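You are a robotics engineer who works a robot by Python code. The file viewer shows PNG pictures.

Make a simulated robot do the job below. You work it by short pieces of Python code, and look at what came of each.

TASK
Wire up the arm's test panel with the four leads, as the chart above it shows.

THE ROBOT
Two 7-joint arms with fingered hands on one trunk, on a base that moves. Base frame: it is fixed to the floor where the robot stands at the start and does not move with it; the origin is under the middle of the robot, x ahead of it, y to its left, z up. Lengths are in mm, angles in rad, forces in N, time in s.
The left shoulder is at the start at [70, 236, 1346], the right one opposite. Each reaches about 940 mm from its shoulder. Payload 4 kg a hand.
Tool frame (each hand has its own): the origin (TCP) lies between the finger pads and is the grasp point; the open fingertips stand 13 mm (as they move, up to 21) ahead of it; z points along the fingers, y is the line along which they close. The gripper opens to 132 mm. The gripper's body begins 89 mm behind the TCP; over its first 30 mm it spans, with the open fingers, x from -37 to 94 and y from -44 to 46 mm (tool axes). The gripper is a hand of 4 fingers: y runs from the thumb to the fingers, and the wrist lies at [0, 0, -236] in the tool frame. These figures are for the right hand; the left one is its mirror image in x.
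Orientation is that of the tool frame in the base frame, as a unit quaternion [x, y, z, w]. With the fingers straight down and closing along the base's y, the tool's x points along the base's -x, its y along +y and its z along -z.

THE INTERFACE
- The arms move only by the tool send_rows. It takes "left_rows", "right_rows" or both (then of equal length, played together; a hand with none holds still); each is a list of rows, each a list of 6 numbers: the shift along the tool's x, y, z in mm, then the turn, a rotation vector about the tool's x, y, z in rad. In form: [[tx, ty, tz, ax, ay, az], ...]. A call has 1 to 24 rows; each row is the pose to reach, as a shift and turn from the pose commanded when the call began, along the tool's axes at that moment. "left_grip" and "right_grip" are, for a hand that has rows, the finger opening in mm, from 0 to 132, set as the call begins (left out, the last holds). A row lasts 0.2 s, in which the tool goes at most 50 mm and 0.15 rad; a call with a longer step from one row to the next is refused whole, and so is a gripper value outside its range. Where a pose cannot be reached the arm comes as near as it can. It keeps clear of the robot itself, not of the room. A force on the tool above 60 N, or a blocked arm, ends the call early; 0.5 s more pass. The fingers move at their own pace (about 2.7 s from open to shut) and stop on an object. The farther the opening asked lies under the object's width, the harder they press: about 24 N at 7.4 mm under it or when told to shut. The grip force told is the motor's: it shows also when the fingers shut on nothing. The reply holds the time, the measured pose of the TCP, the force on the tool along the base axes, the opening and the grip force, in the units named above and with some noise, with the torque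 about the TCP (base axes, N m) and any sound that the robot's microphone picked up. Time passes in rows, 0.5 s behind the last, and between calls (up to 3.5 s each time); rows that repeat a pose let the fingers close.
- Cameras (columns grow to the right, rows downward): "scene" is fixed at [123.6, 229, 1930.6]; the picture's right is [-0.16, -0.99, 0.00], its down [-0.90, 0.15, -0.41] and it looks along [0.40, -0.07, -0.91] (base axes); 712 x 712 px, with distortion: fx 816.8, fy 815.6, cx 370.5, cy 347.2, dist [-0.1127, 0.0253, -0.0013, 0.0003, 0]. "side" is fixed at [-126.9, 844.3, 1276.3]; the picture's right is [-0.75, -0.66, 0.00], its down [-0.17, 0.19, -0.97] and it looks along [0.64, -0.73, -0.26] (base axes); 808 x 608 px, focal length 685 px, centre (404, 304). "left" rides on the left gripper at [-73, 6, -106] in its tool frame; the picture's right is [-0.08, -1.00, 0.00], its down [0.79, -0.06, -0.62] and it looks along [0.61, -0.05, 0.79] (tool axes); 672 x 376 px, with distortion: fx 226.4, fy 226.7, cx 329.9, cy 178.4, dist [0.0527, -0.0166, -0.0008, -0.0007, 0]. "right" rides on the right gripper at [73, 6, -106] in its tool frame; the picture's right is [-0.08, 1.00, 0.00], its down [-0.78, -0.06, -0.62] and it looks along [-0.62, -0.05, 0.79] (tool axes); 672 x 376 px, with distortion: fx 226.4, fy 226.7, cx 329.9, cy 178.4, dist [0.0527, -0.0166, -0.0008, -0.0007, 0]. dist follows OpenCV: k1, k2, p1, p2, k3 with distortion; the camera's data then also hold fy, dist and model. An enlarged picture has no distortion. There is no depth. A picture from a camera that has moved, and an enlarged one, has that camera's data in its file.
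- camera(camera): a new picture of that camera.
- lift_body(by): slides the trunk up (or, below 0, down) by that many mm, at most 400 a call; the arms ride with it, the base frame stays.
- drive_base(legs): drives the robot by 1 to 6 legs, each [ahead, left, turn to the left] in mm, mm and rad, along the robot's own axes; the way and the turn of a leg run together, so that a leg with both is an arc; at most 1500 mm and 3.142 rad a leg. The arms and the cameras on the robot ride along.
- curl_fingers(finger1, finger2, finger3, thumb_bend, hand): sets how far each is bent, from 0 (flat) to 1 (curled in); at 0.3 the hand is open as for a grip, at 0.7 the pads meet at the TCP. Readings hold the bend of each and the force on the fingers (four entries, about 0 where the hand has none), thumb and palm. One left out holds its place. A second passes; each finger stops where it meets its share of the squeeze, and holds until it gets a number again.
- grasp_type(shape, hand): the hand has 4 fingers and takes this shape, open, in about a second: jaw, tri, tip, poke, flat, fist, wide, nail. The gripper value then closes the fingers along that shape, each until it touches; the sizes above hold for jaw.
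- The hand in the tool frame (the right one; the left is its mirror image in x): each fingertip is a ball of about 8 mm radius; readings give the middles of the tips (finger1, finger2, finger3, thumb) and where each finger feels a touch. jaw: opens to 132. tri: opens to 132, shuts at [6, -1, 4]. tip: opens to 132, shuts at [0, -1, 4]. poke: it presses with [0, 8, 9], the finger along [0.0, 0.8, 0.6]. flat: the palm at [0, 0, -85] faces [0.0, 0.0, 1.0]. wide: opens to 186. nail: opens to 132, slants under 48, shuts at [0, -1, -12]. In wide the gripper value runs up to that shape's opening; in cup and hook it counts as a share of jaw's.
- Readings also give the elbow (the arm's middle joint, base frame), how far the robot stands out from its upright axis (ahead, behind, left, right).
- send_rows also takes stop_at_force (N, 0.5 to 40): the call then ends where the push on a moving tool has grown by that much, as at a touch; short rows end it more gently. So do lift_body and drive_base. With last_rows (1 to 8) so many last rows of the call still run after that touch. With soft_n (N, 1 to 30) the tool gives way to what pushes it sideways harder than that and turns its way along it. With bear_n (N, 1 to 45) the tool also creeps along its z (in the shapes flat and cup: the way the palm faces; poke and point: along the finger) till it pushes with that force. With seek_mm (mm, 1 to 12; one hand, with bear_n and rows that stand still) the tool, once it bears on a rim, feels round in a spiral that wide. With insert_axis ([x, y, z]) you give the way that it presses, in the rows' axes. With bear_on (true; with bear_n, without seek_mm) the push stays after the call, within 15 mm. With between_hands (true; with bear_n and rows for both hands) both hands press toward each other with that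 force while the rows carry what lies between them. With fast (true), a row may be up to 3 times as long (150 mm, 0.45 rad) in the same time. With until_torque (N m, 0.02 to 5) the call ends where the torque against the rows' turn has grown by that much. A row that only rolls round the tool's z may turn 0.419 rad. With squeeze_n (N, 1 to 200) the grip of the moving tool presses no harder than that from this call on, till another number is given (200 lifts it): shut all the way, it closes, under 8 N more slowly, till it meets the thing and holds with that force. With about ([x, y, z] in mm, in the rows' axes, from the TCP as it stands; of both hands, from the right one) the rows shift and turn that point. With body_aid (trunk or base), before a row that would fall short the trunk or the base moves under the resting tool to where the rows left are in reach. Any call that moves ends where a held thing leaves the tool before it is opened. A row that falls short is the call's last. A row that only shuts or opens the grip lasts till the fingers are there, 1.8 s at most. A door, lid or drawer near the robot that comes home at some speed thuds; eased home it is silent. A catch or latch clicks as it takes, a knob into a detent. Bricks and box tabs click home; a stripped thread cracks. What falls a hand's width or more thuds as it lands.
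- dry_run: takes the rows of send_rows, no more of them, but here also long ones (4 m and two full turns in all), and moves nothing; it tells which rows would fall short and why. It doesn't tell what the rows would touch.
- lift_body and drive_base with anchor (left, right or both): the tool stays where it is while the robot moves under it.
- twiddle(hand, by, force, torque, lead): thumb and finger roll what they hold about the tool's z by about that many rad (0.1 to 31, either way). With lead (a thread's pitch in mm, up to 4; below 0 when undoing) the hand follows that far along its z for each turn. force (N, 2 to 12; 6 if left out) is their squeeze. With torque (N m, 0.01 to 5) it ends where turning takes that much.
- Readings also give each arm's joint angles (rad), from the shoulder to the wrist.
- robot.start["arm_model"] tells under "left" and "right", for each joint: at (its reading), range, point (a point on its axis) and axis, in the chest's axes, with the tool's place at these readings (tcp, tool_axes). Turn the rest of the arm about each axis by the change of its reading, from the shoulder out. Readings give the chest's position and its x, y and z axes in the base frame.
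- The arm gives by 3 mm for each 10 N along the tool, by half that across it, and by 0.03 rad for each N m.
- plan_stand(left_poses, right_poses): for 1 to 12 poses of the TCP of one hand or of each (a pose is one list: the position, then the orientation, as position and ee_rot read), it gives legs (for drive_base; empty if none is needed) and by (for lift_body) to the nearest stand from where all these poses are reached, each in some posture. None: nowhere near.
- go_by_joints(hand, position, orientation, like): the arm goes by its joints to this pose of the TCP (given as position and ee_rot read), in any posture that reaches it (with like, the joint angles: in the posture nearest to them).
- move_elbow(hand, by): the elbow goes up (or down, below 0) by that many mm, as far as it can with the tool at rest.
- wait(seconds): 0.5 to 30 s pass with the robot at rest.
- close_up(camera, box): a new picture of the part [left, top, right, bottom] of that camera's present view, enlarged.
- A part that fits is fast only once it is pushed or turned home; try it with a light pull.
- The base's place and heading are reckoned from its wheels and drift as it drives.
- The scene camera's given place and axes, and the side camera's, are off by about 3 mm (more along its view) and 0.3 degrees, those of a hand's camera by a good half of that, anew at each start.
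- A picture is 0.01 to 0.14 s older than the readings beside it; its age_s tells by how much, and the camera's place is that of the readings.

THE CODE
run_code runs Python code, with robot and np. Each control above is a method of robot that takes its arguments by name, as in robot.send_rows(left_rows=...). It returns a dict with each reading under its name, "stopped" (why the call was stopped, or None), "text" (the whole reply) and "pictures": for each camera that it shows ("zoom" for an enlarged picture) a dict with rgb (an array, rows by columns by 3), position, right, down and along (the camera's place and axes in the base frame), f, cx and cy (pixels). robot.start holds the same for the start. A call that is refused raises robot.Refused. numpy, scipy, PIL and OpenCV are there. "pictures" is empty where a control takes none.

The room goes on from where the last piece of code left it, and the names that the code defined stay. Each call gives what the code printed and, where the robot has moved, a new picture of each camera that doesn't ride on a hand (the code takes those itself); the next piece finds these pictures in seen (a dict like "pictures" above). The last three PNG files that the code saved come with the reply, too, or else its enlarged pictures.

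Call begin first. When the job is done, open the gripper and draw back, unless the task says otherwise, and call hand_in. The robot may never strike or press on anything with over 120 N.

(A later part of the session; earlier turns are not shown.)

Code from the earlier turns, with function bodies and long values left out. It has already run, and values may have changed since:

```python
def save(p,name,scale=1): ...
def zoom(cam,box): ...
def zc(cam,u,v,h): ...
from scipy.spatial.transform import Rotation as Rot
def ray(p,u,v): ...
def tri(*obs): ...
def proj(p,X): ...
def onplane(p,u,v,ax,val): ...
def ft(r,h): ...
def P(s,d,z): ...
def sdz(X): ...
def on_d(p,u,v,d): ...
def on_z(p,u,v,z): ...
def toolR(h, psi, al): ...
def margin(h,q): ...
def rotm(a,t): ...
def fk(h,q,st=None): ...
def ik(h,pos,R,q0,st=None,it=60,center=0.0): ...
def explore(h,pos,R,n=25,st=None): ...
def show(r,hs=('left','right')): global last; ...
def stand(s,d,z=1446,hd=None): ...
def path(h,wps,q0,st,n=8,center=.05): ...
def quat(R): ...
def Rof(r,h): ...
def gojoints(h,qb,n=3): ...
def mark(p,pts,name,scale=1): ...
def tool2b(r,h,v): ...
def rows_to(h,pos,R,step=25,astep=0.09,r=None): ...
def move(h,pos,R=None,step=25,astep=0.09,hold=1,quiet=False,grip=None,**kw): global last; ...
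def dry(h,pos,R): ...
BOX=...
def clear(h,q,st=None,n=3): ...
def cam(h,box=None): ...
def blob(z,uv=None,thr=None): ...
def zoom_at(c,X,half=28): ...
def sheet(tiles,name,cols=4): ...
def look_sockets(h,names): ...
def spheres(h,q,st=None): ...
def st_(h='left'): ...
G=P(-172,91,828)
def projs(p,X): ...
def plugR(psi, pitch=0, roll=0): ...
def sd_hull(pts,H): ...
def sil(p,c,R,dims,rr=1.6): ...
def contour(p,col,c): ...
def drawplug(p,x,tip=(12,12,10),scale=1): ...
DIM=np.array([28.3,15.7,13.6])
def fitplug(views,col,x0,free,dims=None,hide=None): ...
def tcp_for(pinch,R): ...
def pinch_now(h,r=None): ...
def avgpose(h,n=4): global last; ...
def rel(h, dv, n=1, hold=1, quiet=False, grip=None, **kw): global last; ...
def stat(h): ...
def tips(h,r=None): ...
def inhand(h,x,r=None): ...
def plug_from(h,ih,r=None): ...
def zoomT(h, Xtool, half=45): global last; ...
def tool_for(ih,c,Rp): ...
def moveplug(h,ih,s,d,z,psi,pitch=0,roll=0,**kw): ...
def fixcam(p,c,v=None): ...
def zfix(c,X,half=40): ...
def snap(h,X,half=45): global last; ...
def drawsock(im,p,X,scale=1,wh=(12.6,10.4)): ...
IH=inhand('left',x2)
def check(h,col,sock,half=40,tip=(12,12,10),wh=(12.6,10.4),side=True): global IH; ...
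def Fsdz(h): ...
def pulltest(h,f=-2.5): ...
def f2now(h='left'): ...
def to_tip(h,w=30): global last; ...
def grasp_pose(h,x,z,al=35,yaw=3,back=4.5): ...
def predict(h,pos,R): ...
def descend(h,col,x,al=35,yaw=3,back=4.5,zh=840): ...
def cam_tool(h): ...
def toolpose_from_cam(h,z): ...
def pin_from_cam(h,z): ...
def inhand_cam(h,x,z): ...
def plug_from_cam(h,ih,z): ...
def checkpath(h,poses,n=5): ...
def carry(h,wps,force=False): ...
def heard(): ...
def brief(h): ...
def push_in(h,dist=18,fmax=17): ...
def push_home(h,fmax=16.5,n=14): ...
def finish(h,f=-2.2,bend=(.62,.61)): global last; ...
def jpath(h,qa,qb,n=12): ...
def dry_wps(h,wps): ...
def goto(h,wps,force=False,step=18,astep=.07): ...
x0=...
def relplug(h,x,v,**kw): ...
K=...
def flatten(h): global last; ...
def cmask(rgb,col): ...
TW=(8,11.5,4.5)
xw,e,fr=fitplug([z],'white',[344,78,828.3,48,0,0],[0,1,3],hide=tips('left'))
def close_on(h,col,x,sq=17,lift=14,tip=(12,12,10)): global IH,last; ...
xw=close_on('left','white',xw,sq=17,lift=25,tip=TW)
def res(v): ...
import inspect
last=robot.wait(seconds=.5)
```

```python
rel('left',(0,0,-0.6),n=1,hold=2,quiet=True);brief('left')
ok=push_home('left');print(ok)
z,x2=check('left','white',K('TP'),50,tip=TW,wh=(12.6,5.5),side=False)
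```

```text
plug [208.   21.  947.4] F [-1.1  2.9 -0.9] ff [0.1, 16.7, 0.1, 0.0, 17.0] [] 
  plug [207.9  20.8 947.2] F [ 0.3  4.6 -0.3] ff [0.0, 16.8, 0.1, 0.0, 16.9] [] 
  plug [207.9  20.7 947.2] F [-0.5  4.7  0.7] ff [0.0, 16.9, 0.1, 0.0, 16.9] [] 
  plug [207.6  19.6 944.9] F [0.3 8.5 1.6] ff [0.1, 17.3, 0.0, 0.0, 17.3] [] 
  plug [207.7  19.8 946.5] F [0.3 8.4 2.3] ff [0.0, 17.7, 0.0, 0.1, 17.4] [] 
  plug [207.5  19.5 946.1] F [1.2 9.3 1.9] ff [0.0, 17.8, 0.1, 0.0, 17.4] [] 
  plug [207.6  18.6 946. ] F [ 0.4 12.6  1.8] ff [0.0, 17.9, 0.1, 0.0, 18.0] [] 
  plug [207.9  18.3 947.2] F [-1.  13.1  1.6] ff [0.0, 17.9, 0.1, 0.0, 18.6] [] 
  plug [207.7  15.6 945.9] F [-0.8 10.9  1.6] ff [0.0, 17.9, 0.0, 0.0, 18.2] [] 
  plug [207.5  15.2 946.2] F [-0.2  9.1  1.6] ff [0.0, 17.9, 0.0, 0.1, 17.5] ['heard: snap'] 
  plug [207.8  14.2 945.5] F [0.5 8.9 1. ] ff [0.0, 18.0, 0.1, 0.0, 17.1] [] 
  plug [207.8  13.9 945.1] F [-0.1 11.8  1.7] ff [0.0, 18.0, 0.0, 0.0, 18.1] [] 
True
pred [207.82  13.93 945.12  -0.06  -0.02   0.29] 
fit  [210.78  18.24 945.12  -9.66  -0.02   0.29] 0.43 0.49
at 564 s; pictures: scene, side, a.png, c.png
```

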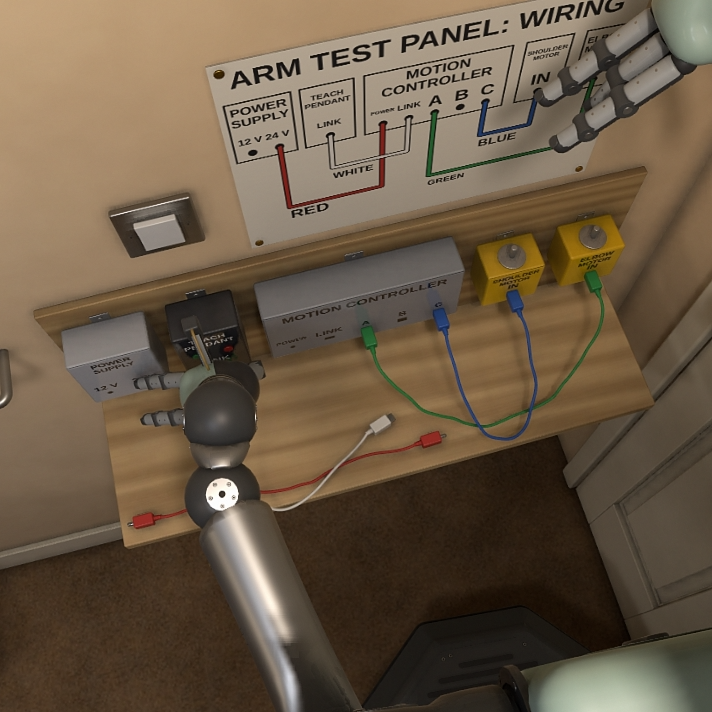

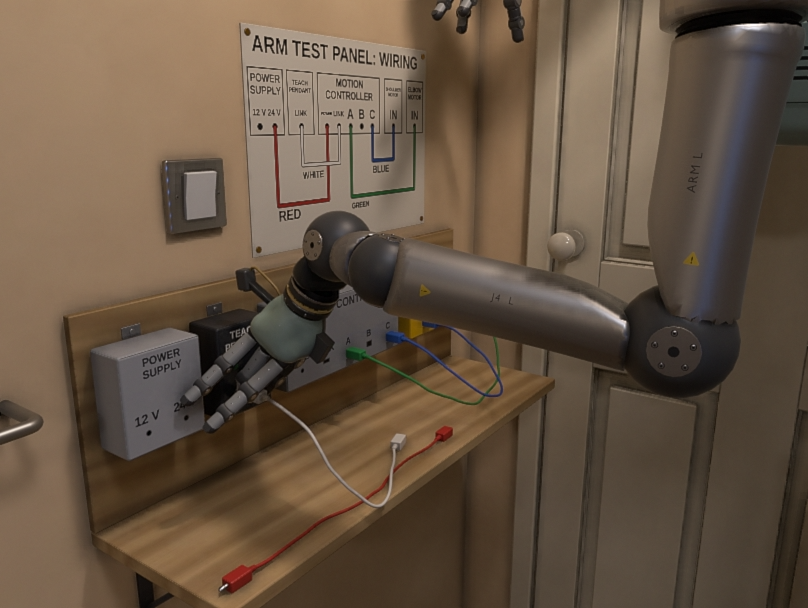

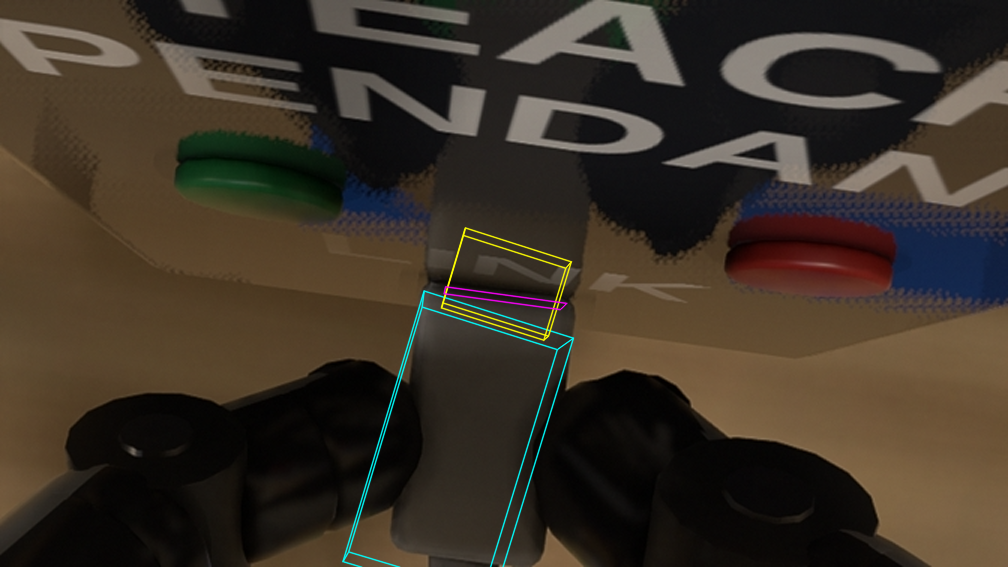

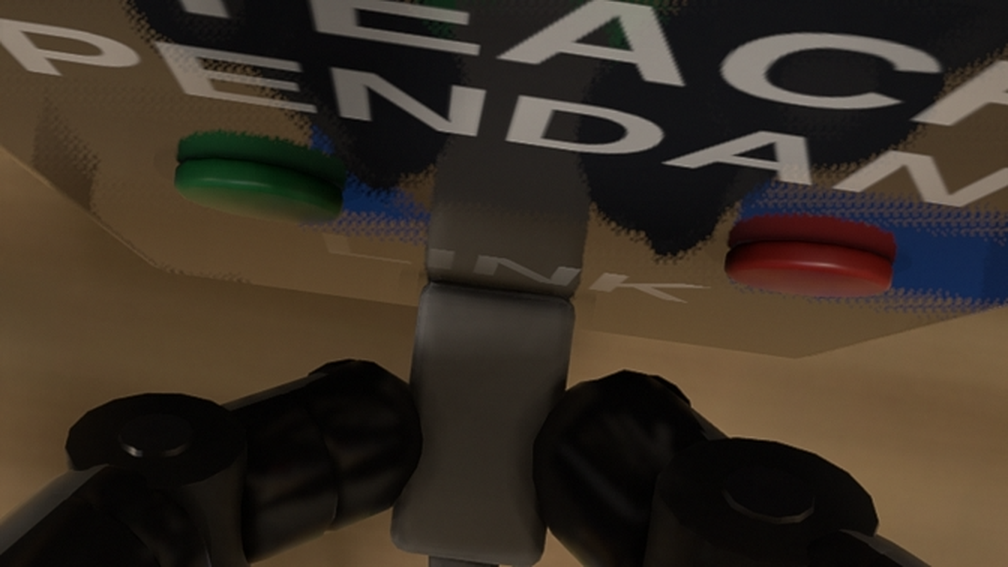

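```python
finish('left')
save(cam('left'),'a.png',1.5)
zsc=zfix('scene',P(60,100,850),110);save(zsc,'b.png')
zsd=zfix('side',P(60,100,860),90);save(zsd,'c.png')
print(BOX)
```

```text
plug [207.2  13.  944.4] F [-0.6 14.6  1.5] ff [0.1, 18.2, 0.1, 0.0, 18.4] [] 
  plug [207.1  13.3 944.4] F [ 1.1 11.   0.9] ff [0.0, 18.0, 0.1, 0.0, 17.3] [] 
  plug [207.3  14.3 946.1] F [0.8 7.9 0.4] ff [0.0, 17.5, 0.1, 0.0, 17.3] [] 
  plug [207.3  14.4 946.2] F [ 1.   3.3 -0.7] ff [0.0, 17.6, 0.0, 0.1, 16.5] [] 
  plug [207.3  14.7 946.2] F [ 1.9  1.3 -0.9] ff [0.1, 17.4, 0.0, 0.0, 16.4] [] 
  plug [207.5  16.1 945.1] F [ 0.8 -1.2 -0.8] ff [0.0, 16.8, 0.0, 0.1, 16.2] [] 
  plug [207.6  16.2 945. ] F [ 0.1 -3.5 -0.4] ff [0.0, 16.5, 0.1, 0.0, 16.5] [] 
  plug [207.6  15.8 944.9] F [-1.   1.7  0.7] ff [0.0, 16.6, 0.0, 0.1, 17.3] [] 
pinch [208.4  18.5 949.8] F(s,d,z) [-0.5 -0.5 -0.1] w 115.3 g 0.1 ff [0.1, 0.0, 0.0, 0.0, 0.0, 0.0]  
pinch [208.7  33.1 978.4] F(s,d,z) [-0.5  0.1  0.6] w 117.4 g 0.1 ff [0.0, 0.0, 0.1, 0.1, 0.0, 0.0]  
pinch [206.3  58.4 988.6] F(s,d,z) [-0.6 -0.3  0. ] w 117.4 g 0.1 ff [0.1, 0.1, 0.0, 0.0, 0.0, 0.0]  
{'PS': ([273.26, -53.5, 923], [377.988, 2.5, 1050]), 'TP': ([164.57999999999998, -53.5, 923], [247.572, 4.5, 1041]), 'MC': ([-122.928, -53.5, 922], [135.928, 2.5, 1041]), 'SH': ([-240.5, -53.5, 921], [-156.52, 2.5, 1028]), 'EL': ([-356.096, -53.5, 921], [-272.116, 2.5, 1028]), 'board': ([-385.736, -67.5, 808], [395.772, -52.5, 1082]), 'wall': ([-882.7, -197.5, 8], [1488.5, -61.5, 2508]), 'shelf': ([-382.772, -57.5, 798], [395.772, 174.5, 820]), 'side': ([-882.7, -97.5, 8], [-465.764, 2002.5, 2508]), 'knob': ([-477.62, 122.5, 1028], [-413.4, 182.5, 1093]), 'switch': ([164.57999999999998, -61.5, 1118], [273.26, -45.5, 1228]), 'handle': ([455, -62, 985], [900, 16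, 1015]), 'leadsR': ([-330, 0, 850], [-20, 150, 958]), 'leadA': ([-20, 0, 900], [18, 90, 958])}
at 575 s; pictures: scene, side, a.png, b.png, c.png
```

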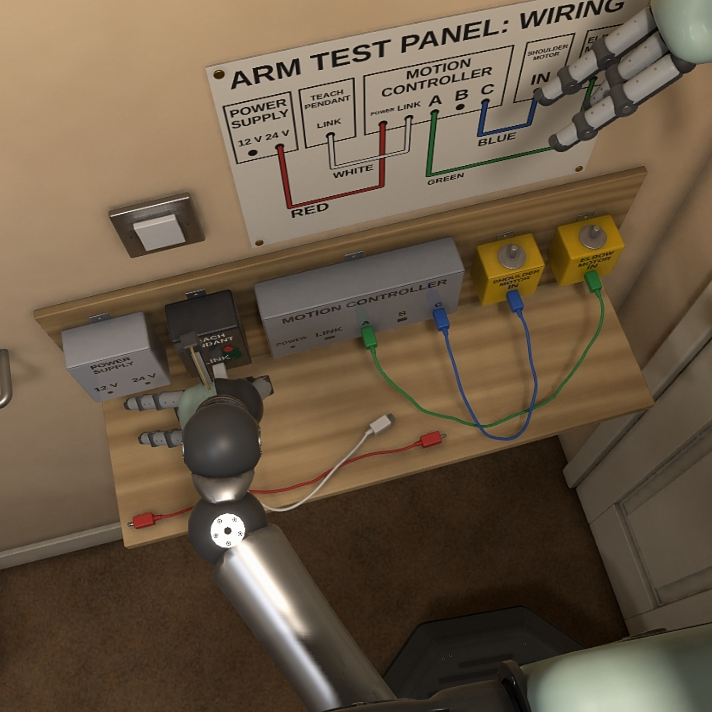

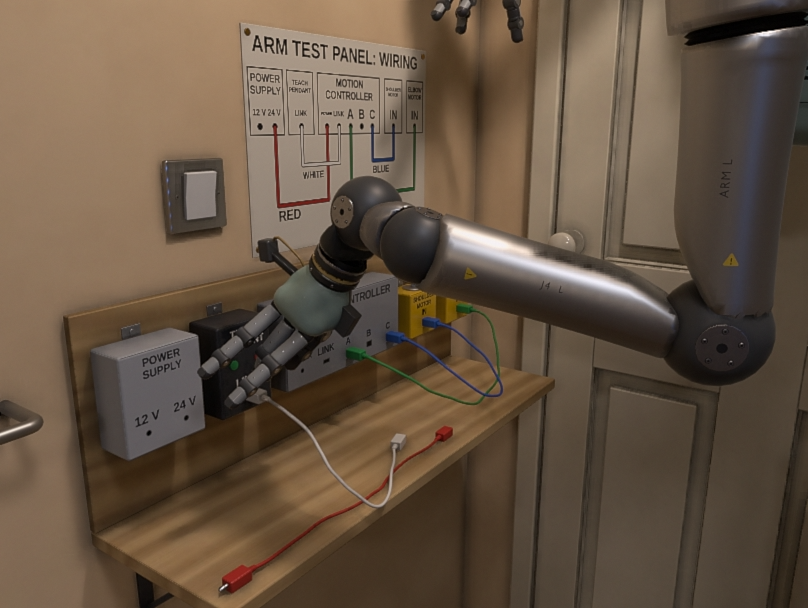

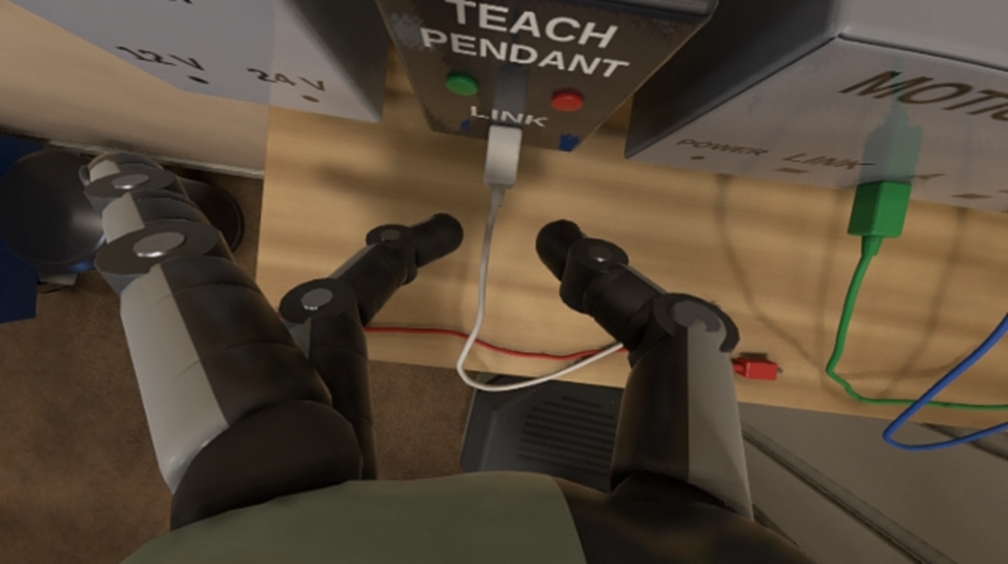

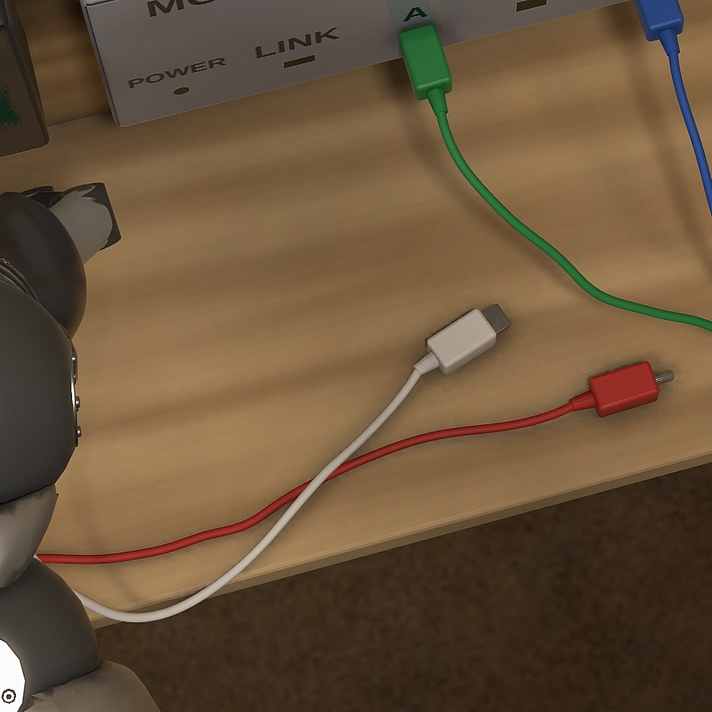

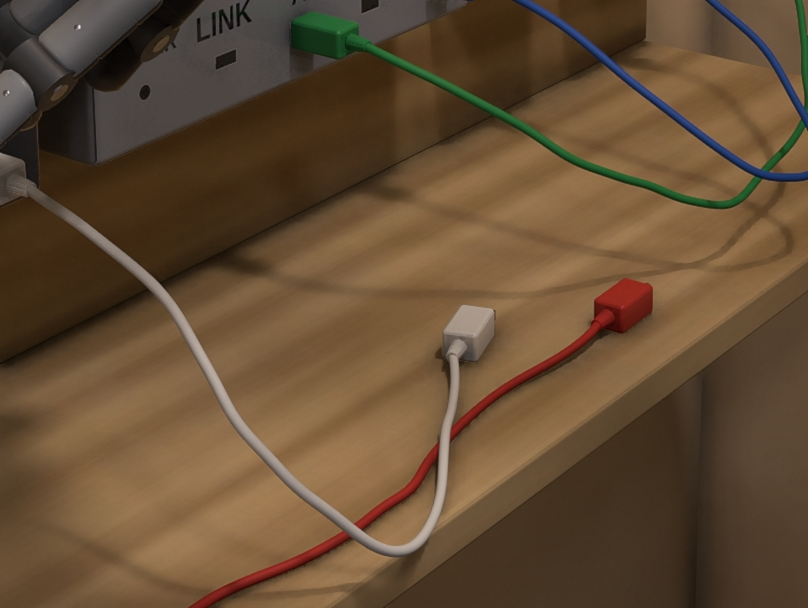

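```python
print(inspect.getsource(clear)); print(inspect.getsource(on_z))
x0=np.r_[sdz(on_z(zsc,(462,340),830)),-65,0,0];x0[2]=828.3;print(x0)
xw,e,fr=fitplug([zsc,zsd],'white',x0,[0,1,3]);print(xw,e,fr)
save(np.hstack([drawplug(zsc,xw,TW)[240:440,360:560],drawplug(zsd,xw,TW)[240:440,370:570]]),'a.png',2.5)
def tri_curve(pa,pb,A,B):
    # pa: points in view A, pb: polyline in view B
    pb=np.array(pb,float);t=np.linspace(0,len(pb)-1,600);pl=np.c_[np.interp(t,range(len(pb)),pb[:,0]),np.interp(t,range(len(pb)),pb[:,1])]
    out=[]
    for p in pa:
        X=np.array([on_z(A,p,z) for z in np.arange(822,960,1.)]);uv,_=projs(B,X)
        D=np.linalg.norm(uv[:,None]-pl[None],axis=2).min(1);i=D.argmin();out.append(np.r_[sdz(X[i]),D[i]])
    return np.array(out)
G=tri_curve([(440,112),(455,155),(490,200),(540,243),(600,295),(660,310),(710,324)],[(365,45),(420,72),(500,112),(570,158),(650,187),(720,206),(750,190),(790,145)],zsc,zsd);print(G.round())
Wc=tri_curve([(415,375),(370,430),(320,477),(270,540),(210,590),(140,618),(85,600)],[(455,362),(445,450),(437,520),(400,552),(360,537),(300,492),(230,412),(165,295),(100,235),(35,192)],zsc,zsd);print(Wc.round())
```

```text
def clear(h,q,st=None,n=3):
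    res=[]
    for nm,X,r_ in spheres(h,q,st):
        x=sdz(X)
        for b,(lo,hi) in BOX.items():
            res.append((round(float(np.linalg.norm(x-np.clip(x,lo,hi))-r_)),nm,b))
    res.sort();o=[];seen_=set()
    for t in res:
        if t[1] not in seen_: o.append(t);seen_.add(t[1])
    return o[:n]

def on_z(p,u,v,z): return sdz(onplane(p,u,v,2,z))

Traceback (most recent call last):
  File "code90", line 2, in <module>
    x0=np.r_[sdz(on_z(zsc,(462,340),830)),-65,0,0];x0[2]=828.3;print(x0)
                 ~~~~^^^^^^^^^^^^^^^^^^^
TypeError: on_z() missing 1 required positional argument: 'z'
at 575 s; pictures: none, as the robot has not moved
```

```python
x0=np.r_[on_z(zsc,462,340,830),-65,0,0];x0[2]=828.3;print(x0)
xw,e,fr=fitplug([zsc,zsd],'white',x0,[0,1,3]);print(xw,e,fr)
save(np.hstack([drawplug(zsc,xw,TW)[240:440,360:560],drawplug(zsd,xw,TW)[240:440,370:570]]),'a.png',2.5)
def tri_curve(pa,pb,A,B):
    pb=np.array(pb,float);t=np.linspace(0,len(pb)-1,600);pl=np.c_[np.interp(t,range(len(pb)),pb[:,0]),np.interp(t,range(len(pb)),pb[:,1])]
    out=[]
    for p in pa:
        X=np.array([P(*on_z(A,*p,z)) for z in np.arange(822,960,1.)]);uv,_=projs(B,X)
        D=np.linalg.norm(uv[:,None]-pl[None],axis=2).min(1);i=D.argmin();out.append(np.r_[sdz(X[i]),D[i]])
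    return np.array(out)
G=tri_curve([(440,112),(455,155),(490,200),(540,243),(600,295),(660,310),(710,324)],[(365,45),(420,72),(500,112),(570,158),(650,187),(720,206),(750,190),(790,145)],zsc,zsd);print(G.round())
Wc=tri_curve([(415,375),(370,430),(320,477),(270,540),(210,590),(140,618),(85,600)],[(455,362),(445,450),(437,520),(400,552),(360,537),(300,492),(230,412),(165,295),(100,235),(35,192)],zsc,zsd);print(Wc.round())
```

```text
[ 12.71 100.04 828.3  -65.     0.     0.  ]
[ 13.07  99.58 828.3  -69.79   0.     0.    28.3   15.7   13.6 ] 0.32 0.57
[[  7.  39. 945.   0.]
 [  5.  58. 941.   1.]
 [ -4.  77. 931.   0.]
 [-21.  95. 917.   1.]
 [-42. 117. 895.   0.]
 [-66. 125. 881.   0.]
 [-87. 134. 870.   1.]]
[[ 37. 109. 826.   0.]
 [ 62. 127. 822.   3.]
 [ 88. 143. 830.   0.]
 [116. 162. 822.   5.]
 [145. 182. 844.   0.]
 [177. 183. 833.   0.]
 [196. 174. 851.   0.]]
at 575 s; pictures: a.png
```

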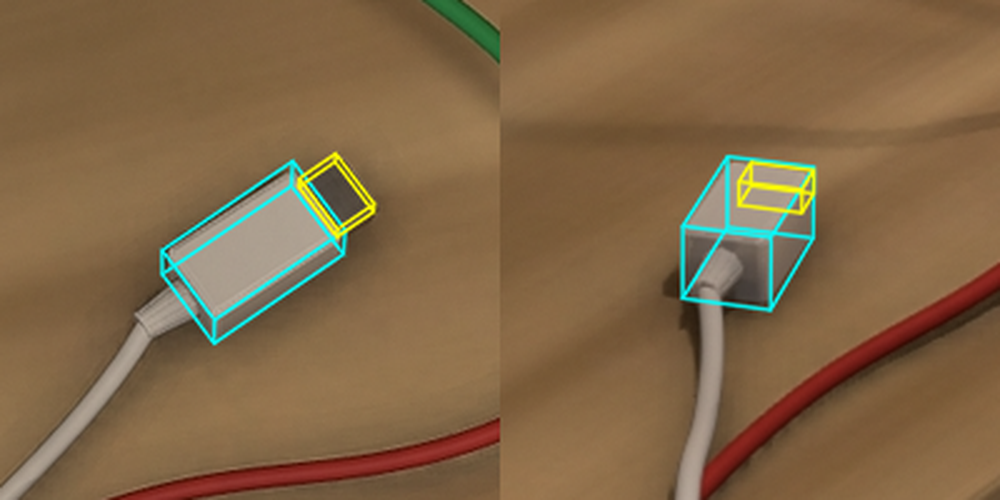

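```python
BOX.pop('leadA');BOX['leadsR']=([-330,0,850],[-80,170,958])
BOX['plugA']=([-1,0,938],[15,32,953]);BOX['plugTP']=([199,0,938],[216,32,953])
def dens(C,step=6):
    C=np.array(C,float)[:,:3];L=np.r_[0,np.cumsum(np.linalg.norm(np.diff(C,axis=0),axis=1))];t=np.arange(0,L[-1],step)
    return np.c_[[np.interp(t,L,C[:,i]) for i in range(3)]].T
CAB={'green':dens(np.r_[[[7,30,946]],G[:,:3]]),'white':dens([(207,30,946),(207,55,940),(207,100,915),(205,135,880),(196,174,851),(177,183,840),(145,182,835),(116,162,830),(88,143,828)])}
def cabclear(h,q):
    res=[]
    for nm,X,r_ in spheres(h,q,None):
        x=sdz(X)
        for c,C in CAB.items(): res.append((round(float(np.linalg.norm(C-x,axis=1).min()-r_-2)),nm,c))
    res.sort();o=[];s_=set()
    for t in res:
        if t[1:] not in s_:o.append(t);s_.add(t[1:])
    return o[:3]
def look_wps(h,wps,n=4):
    q=np.array(last[h+'_joint angles']);T,A,_,_=fk(h,q);p0=np.array(last[h+'_position']);off=T-p0;R0=Rof(last,h)
    for w in wps:
        R=toolR(h,*w[3:]);pos=tcp_for(P(*w[:3]),R);rv=Rot.from_matrix(R0.T@R).as_rotvec();b1=[];b2=[]
        for k in range(1,n+1):
            q,e=ik(h,p0+(pos-p0)*k/n+off,R0@Rot.from_rotvec(rv*k/n).as_matrix(),q);b1+=clear(h,q,n=1);b2+=cabclear(h,q)[:1]
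        print(w,'way',min(b1),min(b2),'| end',clear(h,q,n=2),cabclear(h,q),round(e,3),round(margin(h,q),2));p0,R0=pos,R
look_wps('left',[(150,110,1000,-20,34),(70,135,960,-60,34),(55,130,880,-66,34),(35,110,850,-66,34),(17.3,101.2,842,-66,34),(17.3,101.2,831.5,-66,34)])
for nm,X,r_ in spheres('left',np.array(last['left_joint angles'])): 
    if nm not in('spare',):print(nm,(Rof(last,'left').T@(X-np.array(last['left_position']))).round(),r_,end='; ')
```

```text
(150, 110, 1000, -20, 34) way (48, 'spare', 'PS') (97, 'spare', 'white') | end [(134, 'spare', 'PS'), (175, 'cam', 'PS')] [(218, 'palm', 'white'), (241, 'spare', 'white'), (251, 'cam', 'white')] 0.662 0.0
(70, 135, 960, -60, 34) way (48, 'spare', 'TP') (73, 'spare', 'white') | end [(48, 'spare', 'TP'), (130, 'cam', 'TP')] [(73, 'spare', 'white'), (136, 'palm', 'white'), (171, 'cam', 'white')] 0.505 0.0
(55, 130, 880, -66, 34) way (5, 'spare', 'plugTP') (3, 'spare', 'white') | end [(5, 'spare', 'plugTP'), (91, 'palm', 'plugTP')] [(3, 'spare', 'white'), (58, 'palm', 'white'), (99, 'cam', 'white')] 0.466 0.0
(35, 110, 850, -66, 34) way (8, 'spare', 'plugTP') (3, 'spare', 'white') | end [(24, 'spare', 'shelf'), (66, 'cam', 'plugA')] [(54, 'cam', 'green'), (61, 'spare', 'green'), (70, 'palm', 'green')] 0.0 0.03
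(17.3, 101.2, 842, -66, 34) way (16, 'spare', 'shelf') (37, 'cam', 'green') | end [(16, 'spare', 'shelf'), (52, 'cam', 'plugA')] [(37, 'cam', 'green'), (45, 'spare', 'green'), (50, 'palm', 'green')] 0.0 0.06
(17.3, 101.2, 831.5, -66, 34) way (5, 'spare', 'shelf') (29, 'cam', 'green') | end [(5, 'spare', 'shelf'), (48, 'cam', 'plugA')] [(29, 'cam', 'green'), (49, 'palm', 'green'), (50, 'spare', 'green')] 0.0 0.08
upper [ 190.  -53. -553.] 58; upper [ 236.  -57. -486.] 58; upper [ 282.  -60. -419.] 58; upper [ 329.  -64. -351.] 58; fore [ 329.  -64. -351.] 50; fore [ 278.  -47. -333.] 50; fore [ 227.  -31. -314.] 50; fore [ 176.  -15. -296.] 50; fore [ 126.    1. -278.] 50; fore [  75.   18. -259.] 50; wrist [  75.   18. -259.] 50; wrist [   1.   -0. -239.] 50; neck [   1.   -0. -239.] 48; neck [   1.   -0. -201.] 48; neck [   1.   -0. -163.] 48; palm [   1.   -0. -118.] 47; palm [   1.   -0. -128.] 47; cam [ -77.    6. -113.] 19;
at 575 s; pictures: none, as the robot has not moved
```

```python
print([(j['range']) for j in robot.start['arm_model']['left']['joints']] if 'joints' in robot.start['arm_model']['left'] else robot.start['arm_model']['left'].keys())
print(last['left_joint angles'])
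W=[(130,70,988,0,34),(75,90,950,-15,34),(55,105,890,-35,34),(35,105,852,-55,34),(17.3,101.2,842,-66,34)]
look_wps('left',W)
print(dry_wps('left',W))
```

```text
dict_keys(['at', 'range', 'point', 'axis', 'slides', 'tcp', 'tool_axes'])
[-0.11, -0.106, 0.454, 2.065, -0.522, -1.309, 1.812]
(130, 70, 988, 0, 34) way (47, 'spare', 'PS') (60, 'spare', 'white') | end [(49, 'spare', 'TP'), (92, 'cam', 'MC')] [(60, 'spare', 'white'), (138, 'palm', 'white'), (161, 'palm', 'green')] 0.0 0.39
(75, 90, 950, -15, 34) way (36, 'spare', 'plugTP') (29, 'spare', 'white') | end [(36, 'spare', 'plugTP'), (81, 'cam', 'MC')] [(29, 'spare', 'white'), (122, 'palm', 'green'), (136, 'palm', 'white')] 0.0 0.41
(55, 105, 890, -35, 34) way (29, 'spare', 'MC') (25, 'spare', 'white') | end [(29, 'spare', 'MC'), (81, 'cam', 'MC')] [(51, 'spare', 'white'), (93, 'cam', 'green'), (93, 'palm', 'green')] 0.0 0.39
(35, 105, 852, -55, 34) way (26, 'spare', 'MC') (53, 'cam', 'green') | end [(26, 'spare', 'shelf'), (63, 'cam', 'plugA')] [(53, 'cam', 'green'), (68, 'spare', 'green'), (69, 'palm', 'green')] 0.0 0.35
(17.3, 101.2, 842, -66, 34) way (16, 'spare', 'shelf') (37, 'cam', 'green') | end [(16, 'spare', 'shelf'), (52, 'cam', 'plugA')] [(37, 'cam', 'green'), (45, 'spare', 'green'), (50, 'palm', 'green')] 0.0 0.25
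every row is in reach
left fingertips at the last pose, as now bent (base frame): [[581.0, 209.0, 867.0], [504.0, 174.0, 838.0], [561.0, 240.0, 840.0], [465.0, 152.0, 840.0]]
at 575 s; pictures: scene, side
```

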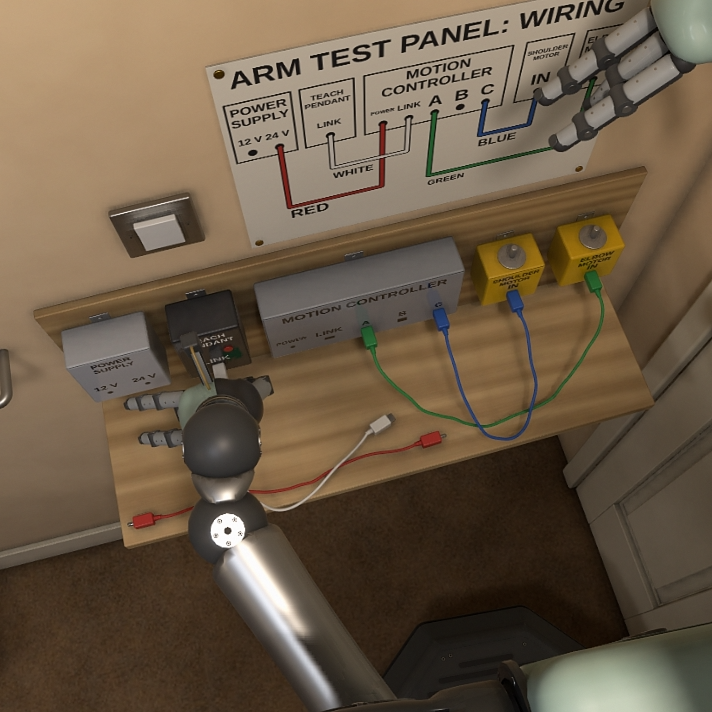

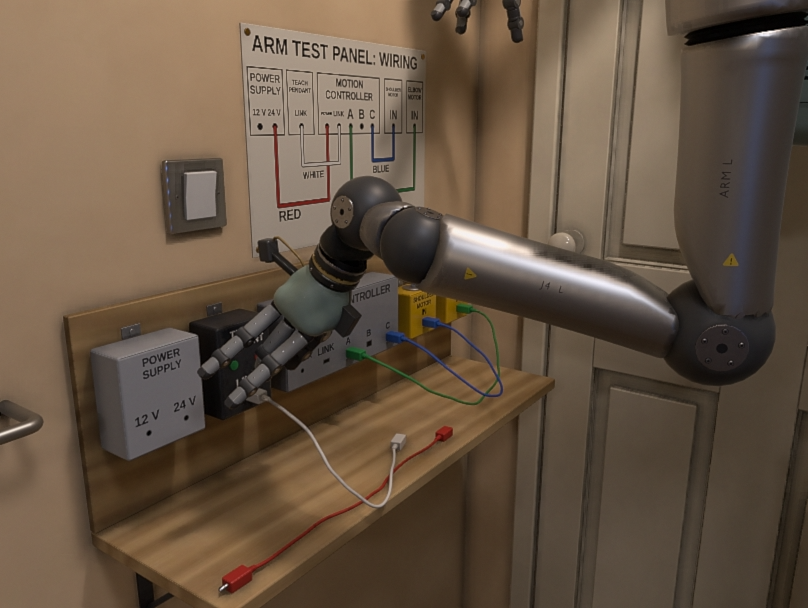

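```python
to_tip('left',27)
goto('left',[(130,70,988,0,34),(75,90,950,-15,34),(55,105,890,-35,34),(35,105,855,-55,34),(17.3,101.2,846,-66,34)])
z=snap('left',P(*xw[:3]),45)
x,e,fr=fitplug([z],'white',xw,[0,1,3],hide=tips('left'));print(x,e,fr)
save(drawplug(z,x,TW,1.5),'a.png');save(cam('left'),'b.png',1.5)
```

```text
tip [[-22.8, 101.1, -9.9], [-0.2, 22.2, 5.4], [23.0, 102.8, -11.3], [-0.6, -24.1, 3.5]] [0.02, 0.62, 0.02, 0.62] 26.4 [0.1, 0.0, 0.1, 0.0, 0.0, 0.0]
  path [131.  72. 991.] (47, 'spare', 'PS') ikerr 0.0 margin 0.39
  path [ 77.  92. 953.] (35, 'spare', 'plugTP') ikerr 0.0 margin 0.41
  path [ 57. 106. 893.] (30, 'spare', 'MC') ikerr 0.0 margin 0.4
  path [ 37. 106. 858.] (25, 'spare', 'MC') ikerr 0.0 margin 0.34
  path [ 20. 101. 849.] (20, 'spare', 'shelf') ikerr 0.0 margin 0.24
at [131.5  70.4 987.2] 0.2 [-0.211, 0.105, 0.084, 2.121, -0.29, -1.311, 1.962] [(50, 'spare', 'TP'), (93, 'cam', 'MC')]
at [ 73.8  90.2 950.3] 0.3 [-0.258, 0.04, 0.094, 2.061, -0.496, -1.176, 1.868] [(38, 'spare', 'plugTP'), (83, 'cam', 'MC')]
at [ 55.5 104.1 891.3] 0.4 [-0.215, 0.037, 0.209, 1.857, -0.857, -0.983, 1.77] [(30, 'spare', 'MC'), (81, 'cam', 'MC')]
at [ 35.6 106.7 854.6] 0.3 [-0.08, 0.131, 0.19, 1.613, -1.107, -0.841, 1.662] [(29, 'spare', 'shelf'), (66, 'cam', 'plugA')]
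at [ 17.3 100.9 846.9] 0.4 [0.03, 0.169, 0.129, 1.471, -1.203, -0.812, 1.59] [(21, 'spare', 'shelf'), (53, 'cam', 'plugA')]
[  6.85  97.38 828.3  -71.07   0.     0.    28.3   15.7   13.6 ] 0.17 0.59
at 585 s; pictures: scene, side, a.png, b.png
```

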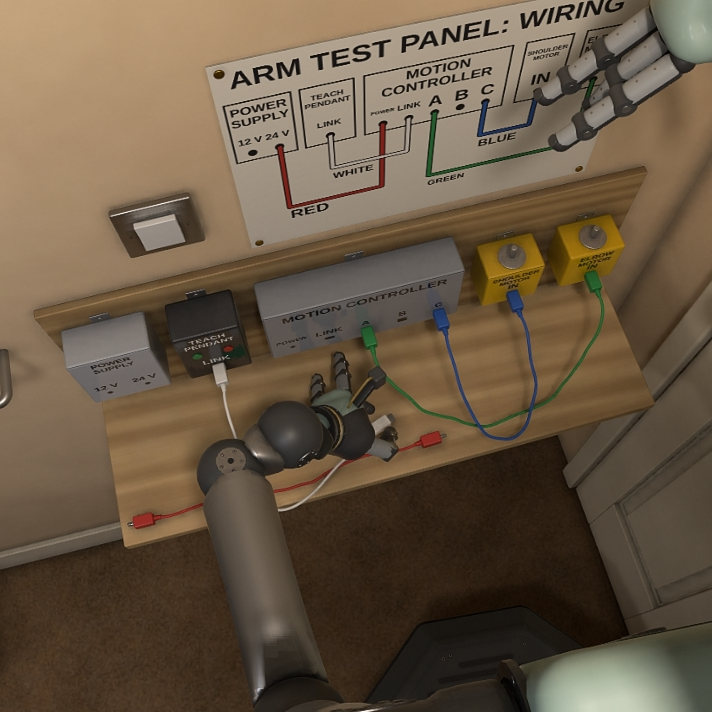

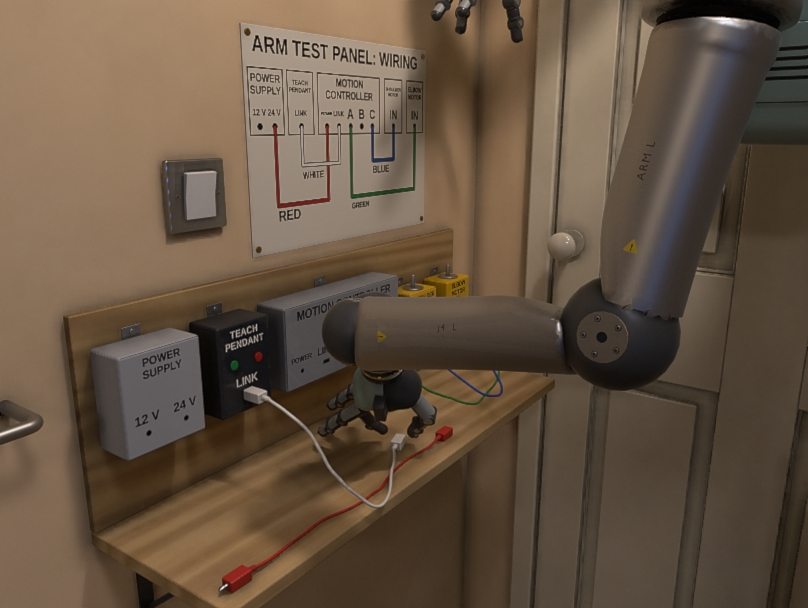

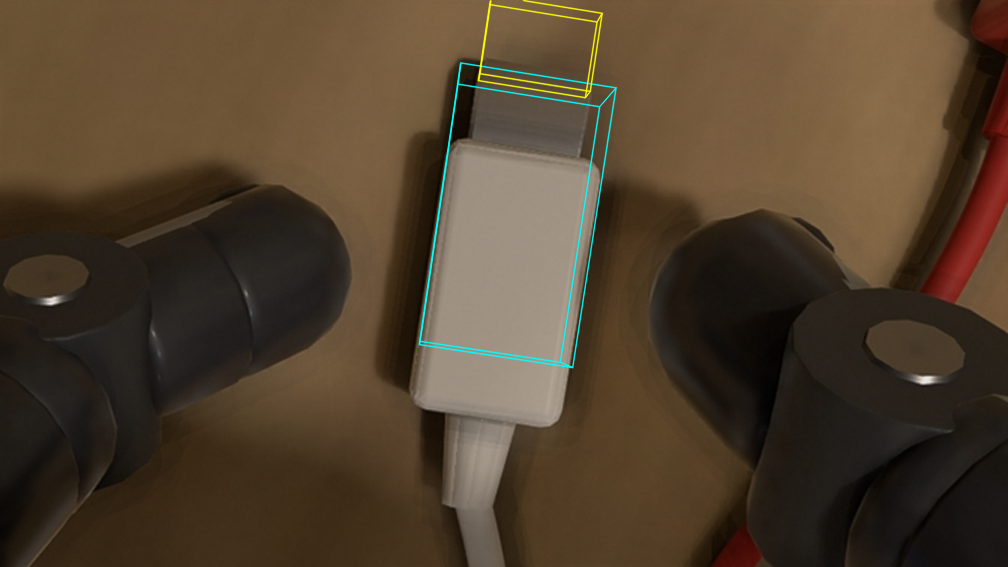

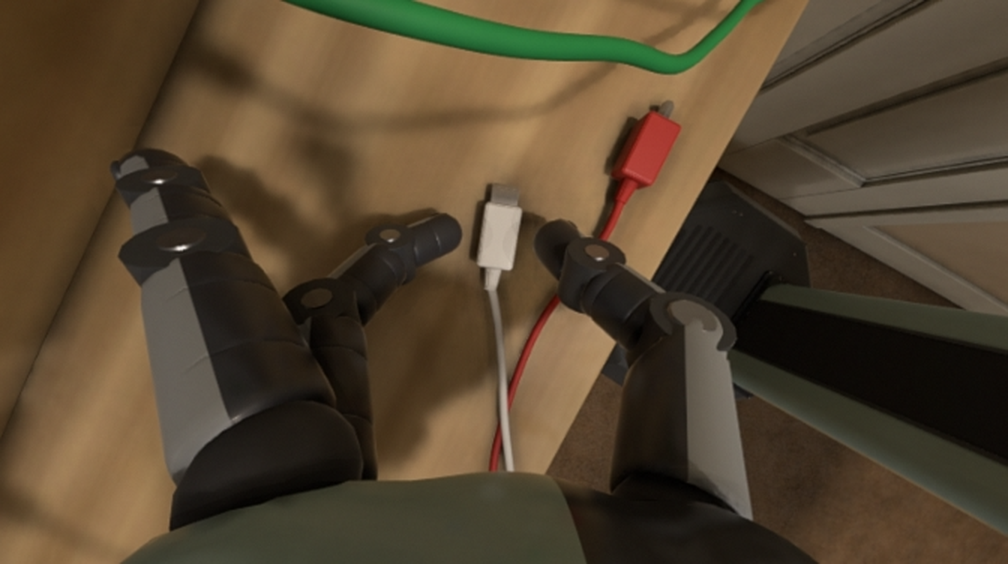

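```python
WT=118
x,e,fr=fitplug([z],'white',xw,[0,1,3],hide=tips('left'));print(x,e,fr)
save(drawplug(z,x,TW,1.5),'b.png')
if e<.3 and np.hypot(*(x[:2]-xw[:2]))<3:
    x=descend('left','white',x,al=34,yaw=3);save(cam('left'),'c.png',1.5)
```

```text
[ 13.72 100.05 828.3  -70.59   0.     0.    28.3   15.7   13.6 ] 0.19 0.71
pinch [ 17.7  99.8 839.5] F(s,d,z) [ 0.9 -0.1  0.1] w 26.4 g 0.2 ff [0.0, 0.0, 0.1, 0.1, 0.0, 0.1]  
plug [ 14.84 100.84 828.3  -71.73   0.     0.  ] 0.16 0.65
shift [1.18 1.51]
pinch [ 18.  100.5 830.8] F(s,d,z) [-1.6 -0.7  0.7] w 26.4 g 0.1 ff [0.1, 0.0, 0.0, 0.1, 0.3, 0.1] STOP stopped in row 9 (left hand): the force on the tool changed by as much as was asked; the c
plug [ 15.69 100.82 828.3  -71.69   0.     0.  ] 0.18 0.76
at 590 s; pictures: scene, side, b.png, a.png, c.png
```

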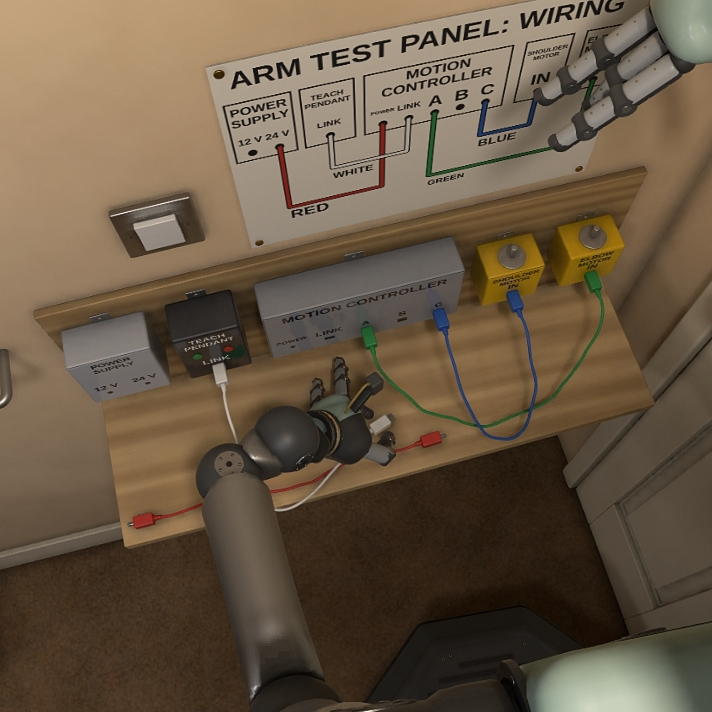

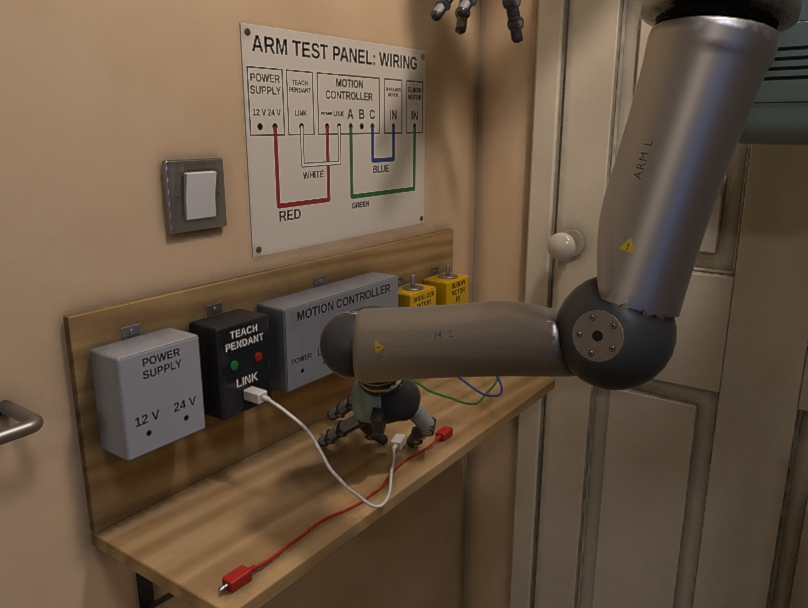

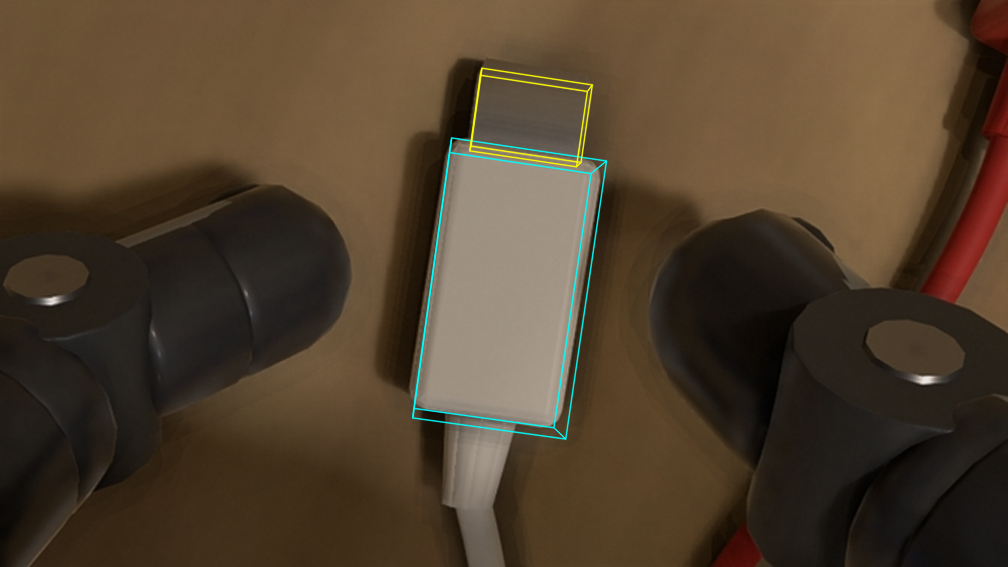

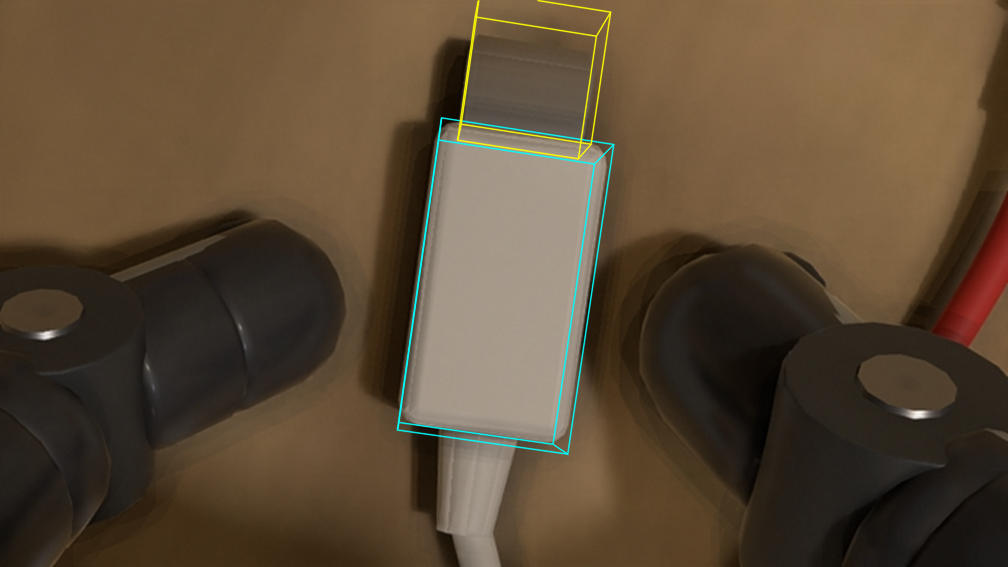

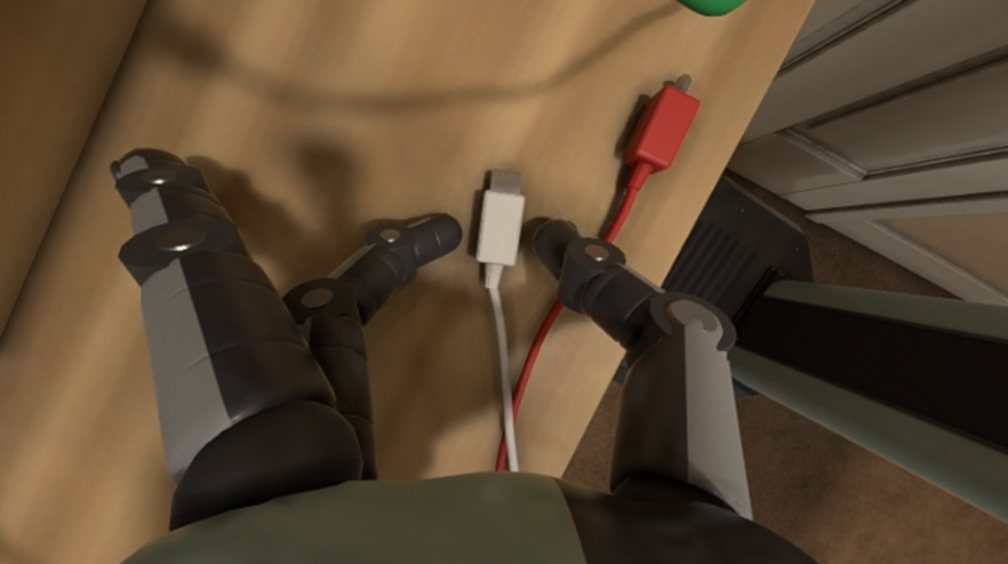

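```python
rel('left',(0,0,0.6),n=1,hold=0,quiet=True);relplug('left',x,(-1.5,0,0),n=1,hold=0,quiet=True);rel('left',(0,0,-0.5),n=1,hold=1)
x=close_on('left','white',x,sq=17,lift=14,tip=TW)
xx=plug_from('left',IH);z=snap('left',P(*xx[:3]),45);xx=plug_from('left',IH)
x2,e,fr=fitplug([z],'white',xx,[0,1,3],hide=tips('left'));print(xx,x2[:6],e,fr)
save(drawplug(z,np.r_[xx,DIM],TW,1.5),'b.png');zs=zfix('side',P(*xx[:3]),25);save(drawplug(zs,np.r_[xx,DIM],TW),'c.png')
```

```text
pinch [ 21.5 102.8 831.7] F(s,d,z) [-0.2  0.2 -0.3] w 26.4 g 0.0 ff [0.1, 0.0, 0.0, 0.0, 0.1, 0.0]  
pinch [ 21.6 102.  832.7] F(s,d,z) [ 0.9 -1.   2.9] w 13.2 g 17.2 ff [0.1, 14.1, 3.0, 0.1, 14.2, 0.1]  
   >> left_touch: [-, [-0.5, 7.5, 4.4], [27.0, 90.2, 1.5], [0.2, -7.5, 3.4]]
pinch [ 20.1 102.4 833.7] F(s,d,z) [0.4 0.1 0.1] w 107.2 g 14.5 ff [0.1, 14.3, 0.1, 0.0, 14.4, 0.1]  
   >> left_touch: [-, [-0.6, 8.4, 4.2], -, [0.0, -7.6, 2.5]]
fingers [[-23.2, 103.9, -14.2], [0.3, 13.1, 3.8], [23.1, 103.0, -12.6], [0.4, -14.8, 2.4]] [0.0, 0.67, 0.0, 0.66] 107.2 [0.1, 14.3, 0.1, 0.0, 14.4, 0.1]
plug [ 16.63 100.2  828.36 -68.99   0.     0.  ] 0.11 0.9
in hand [-2.42 -1.29 10.07]
pinch [ 20.4 101.9 846.2] F(s,d,z) [ 0.1  0.6 -0.3] w 107.2 g 14.1 ff [0.1, 14.3, 0.0, 0.0, 14.3, 0.0]  
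   >> left_touch: [-, [-0.2, 8.2, 4.9], -, [0.1, -8.1, 2.6]]
[ 15.37 100.34 842.52 -68.87  -0.03   0.06] [ 15.96 100.44 842.52 -69.11  -0.03   0.06] 0.09 0.93
at 599 s; pictures: scene, side, a.png, b.png, c.png
```

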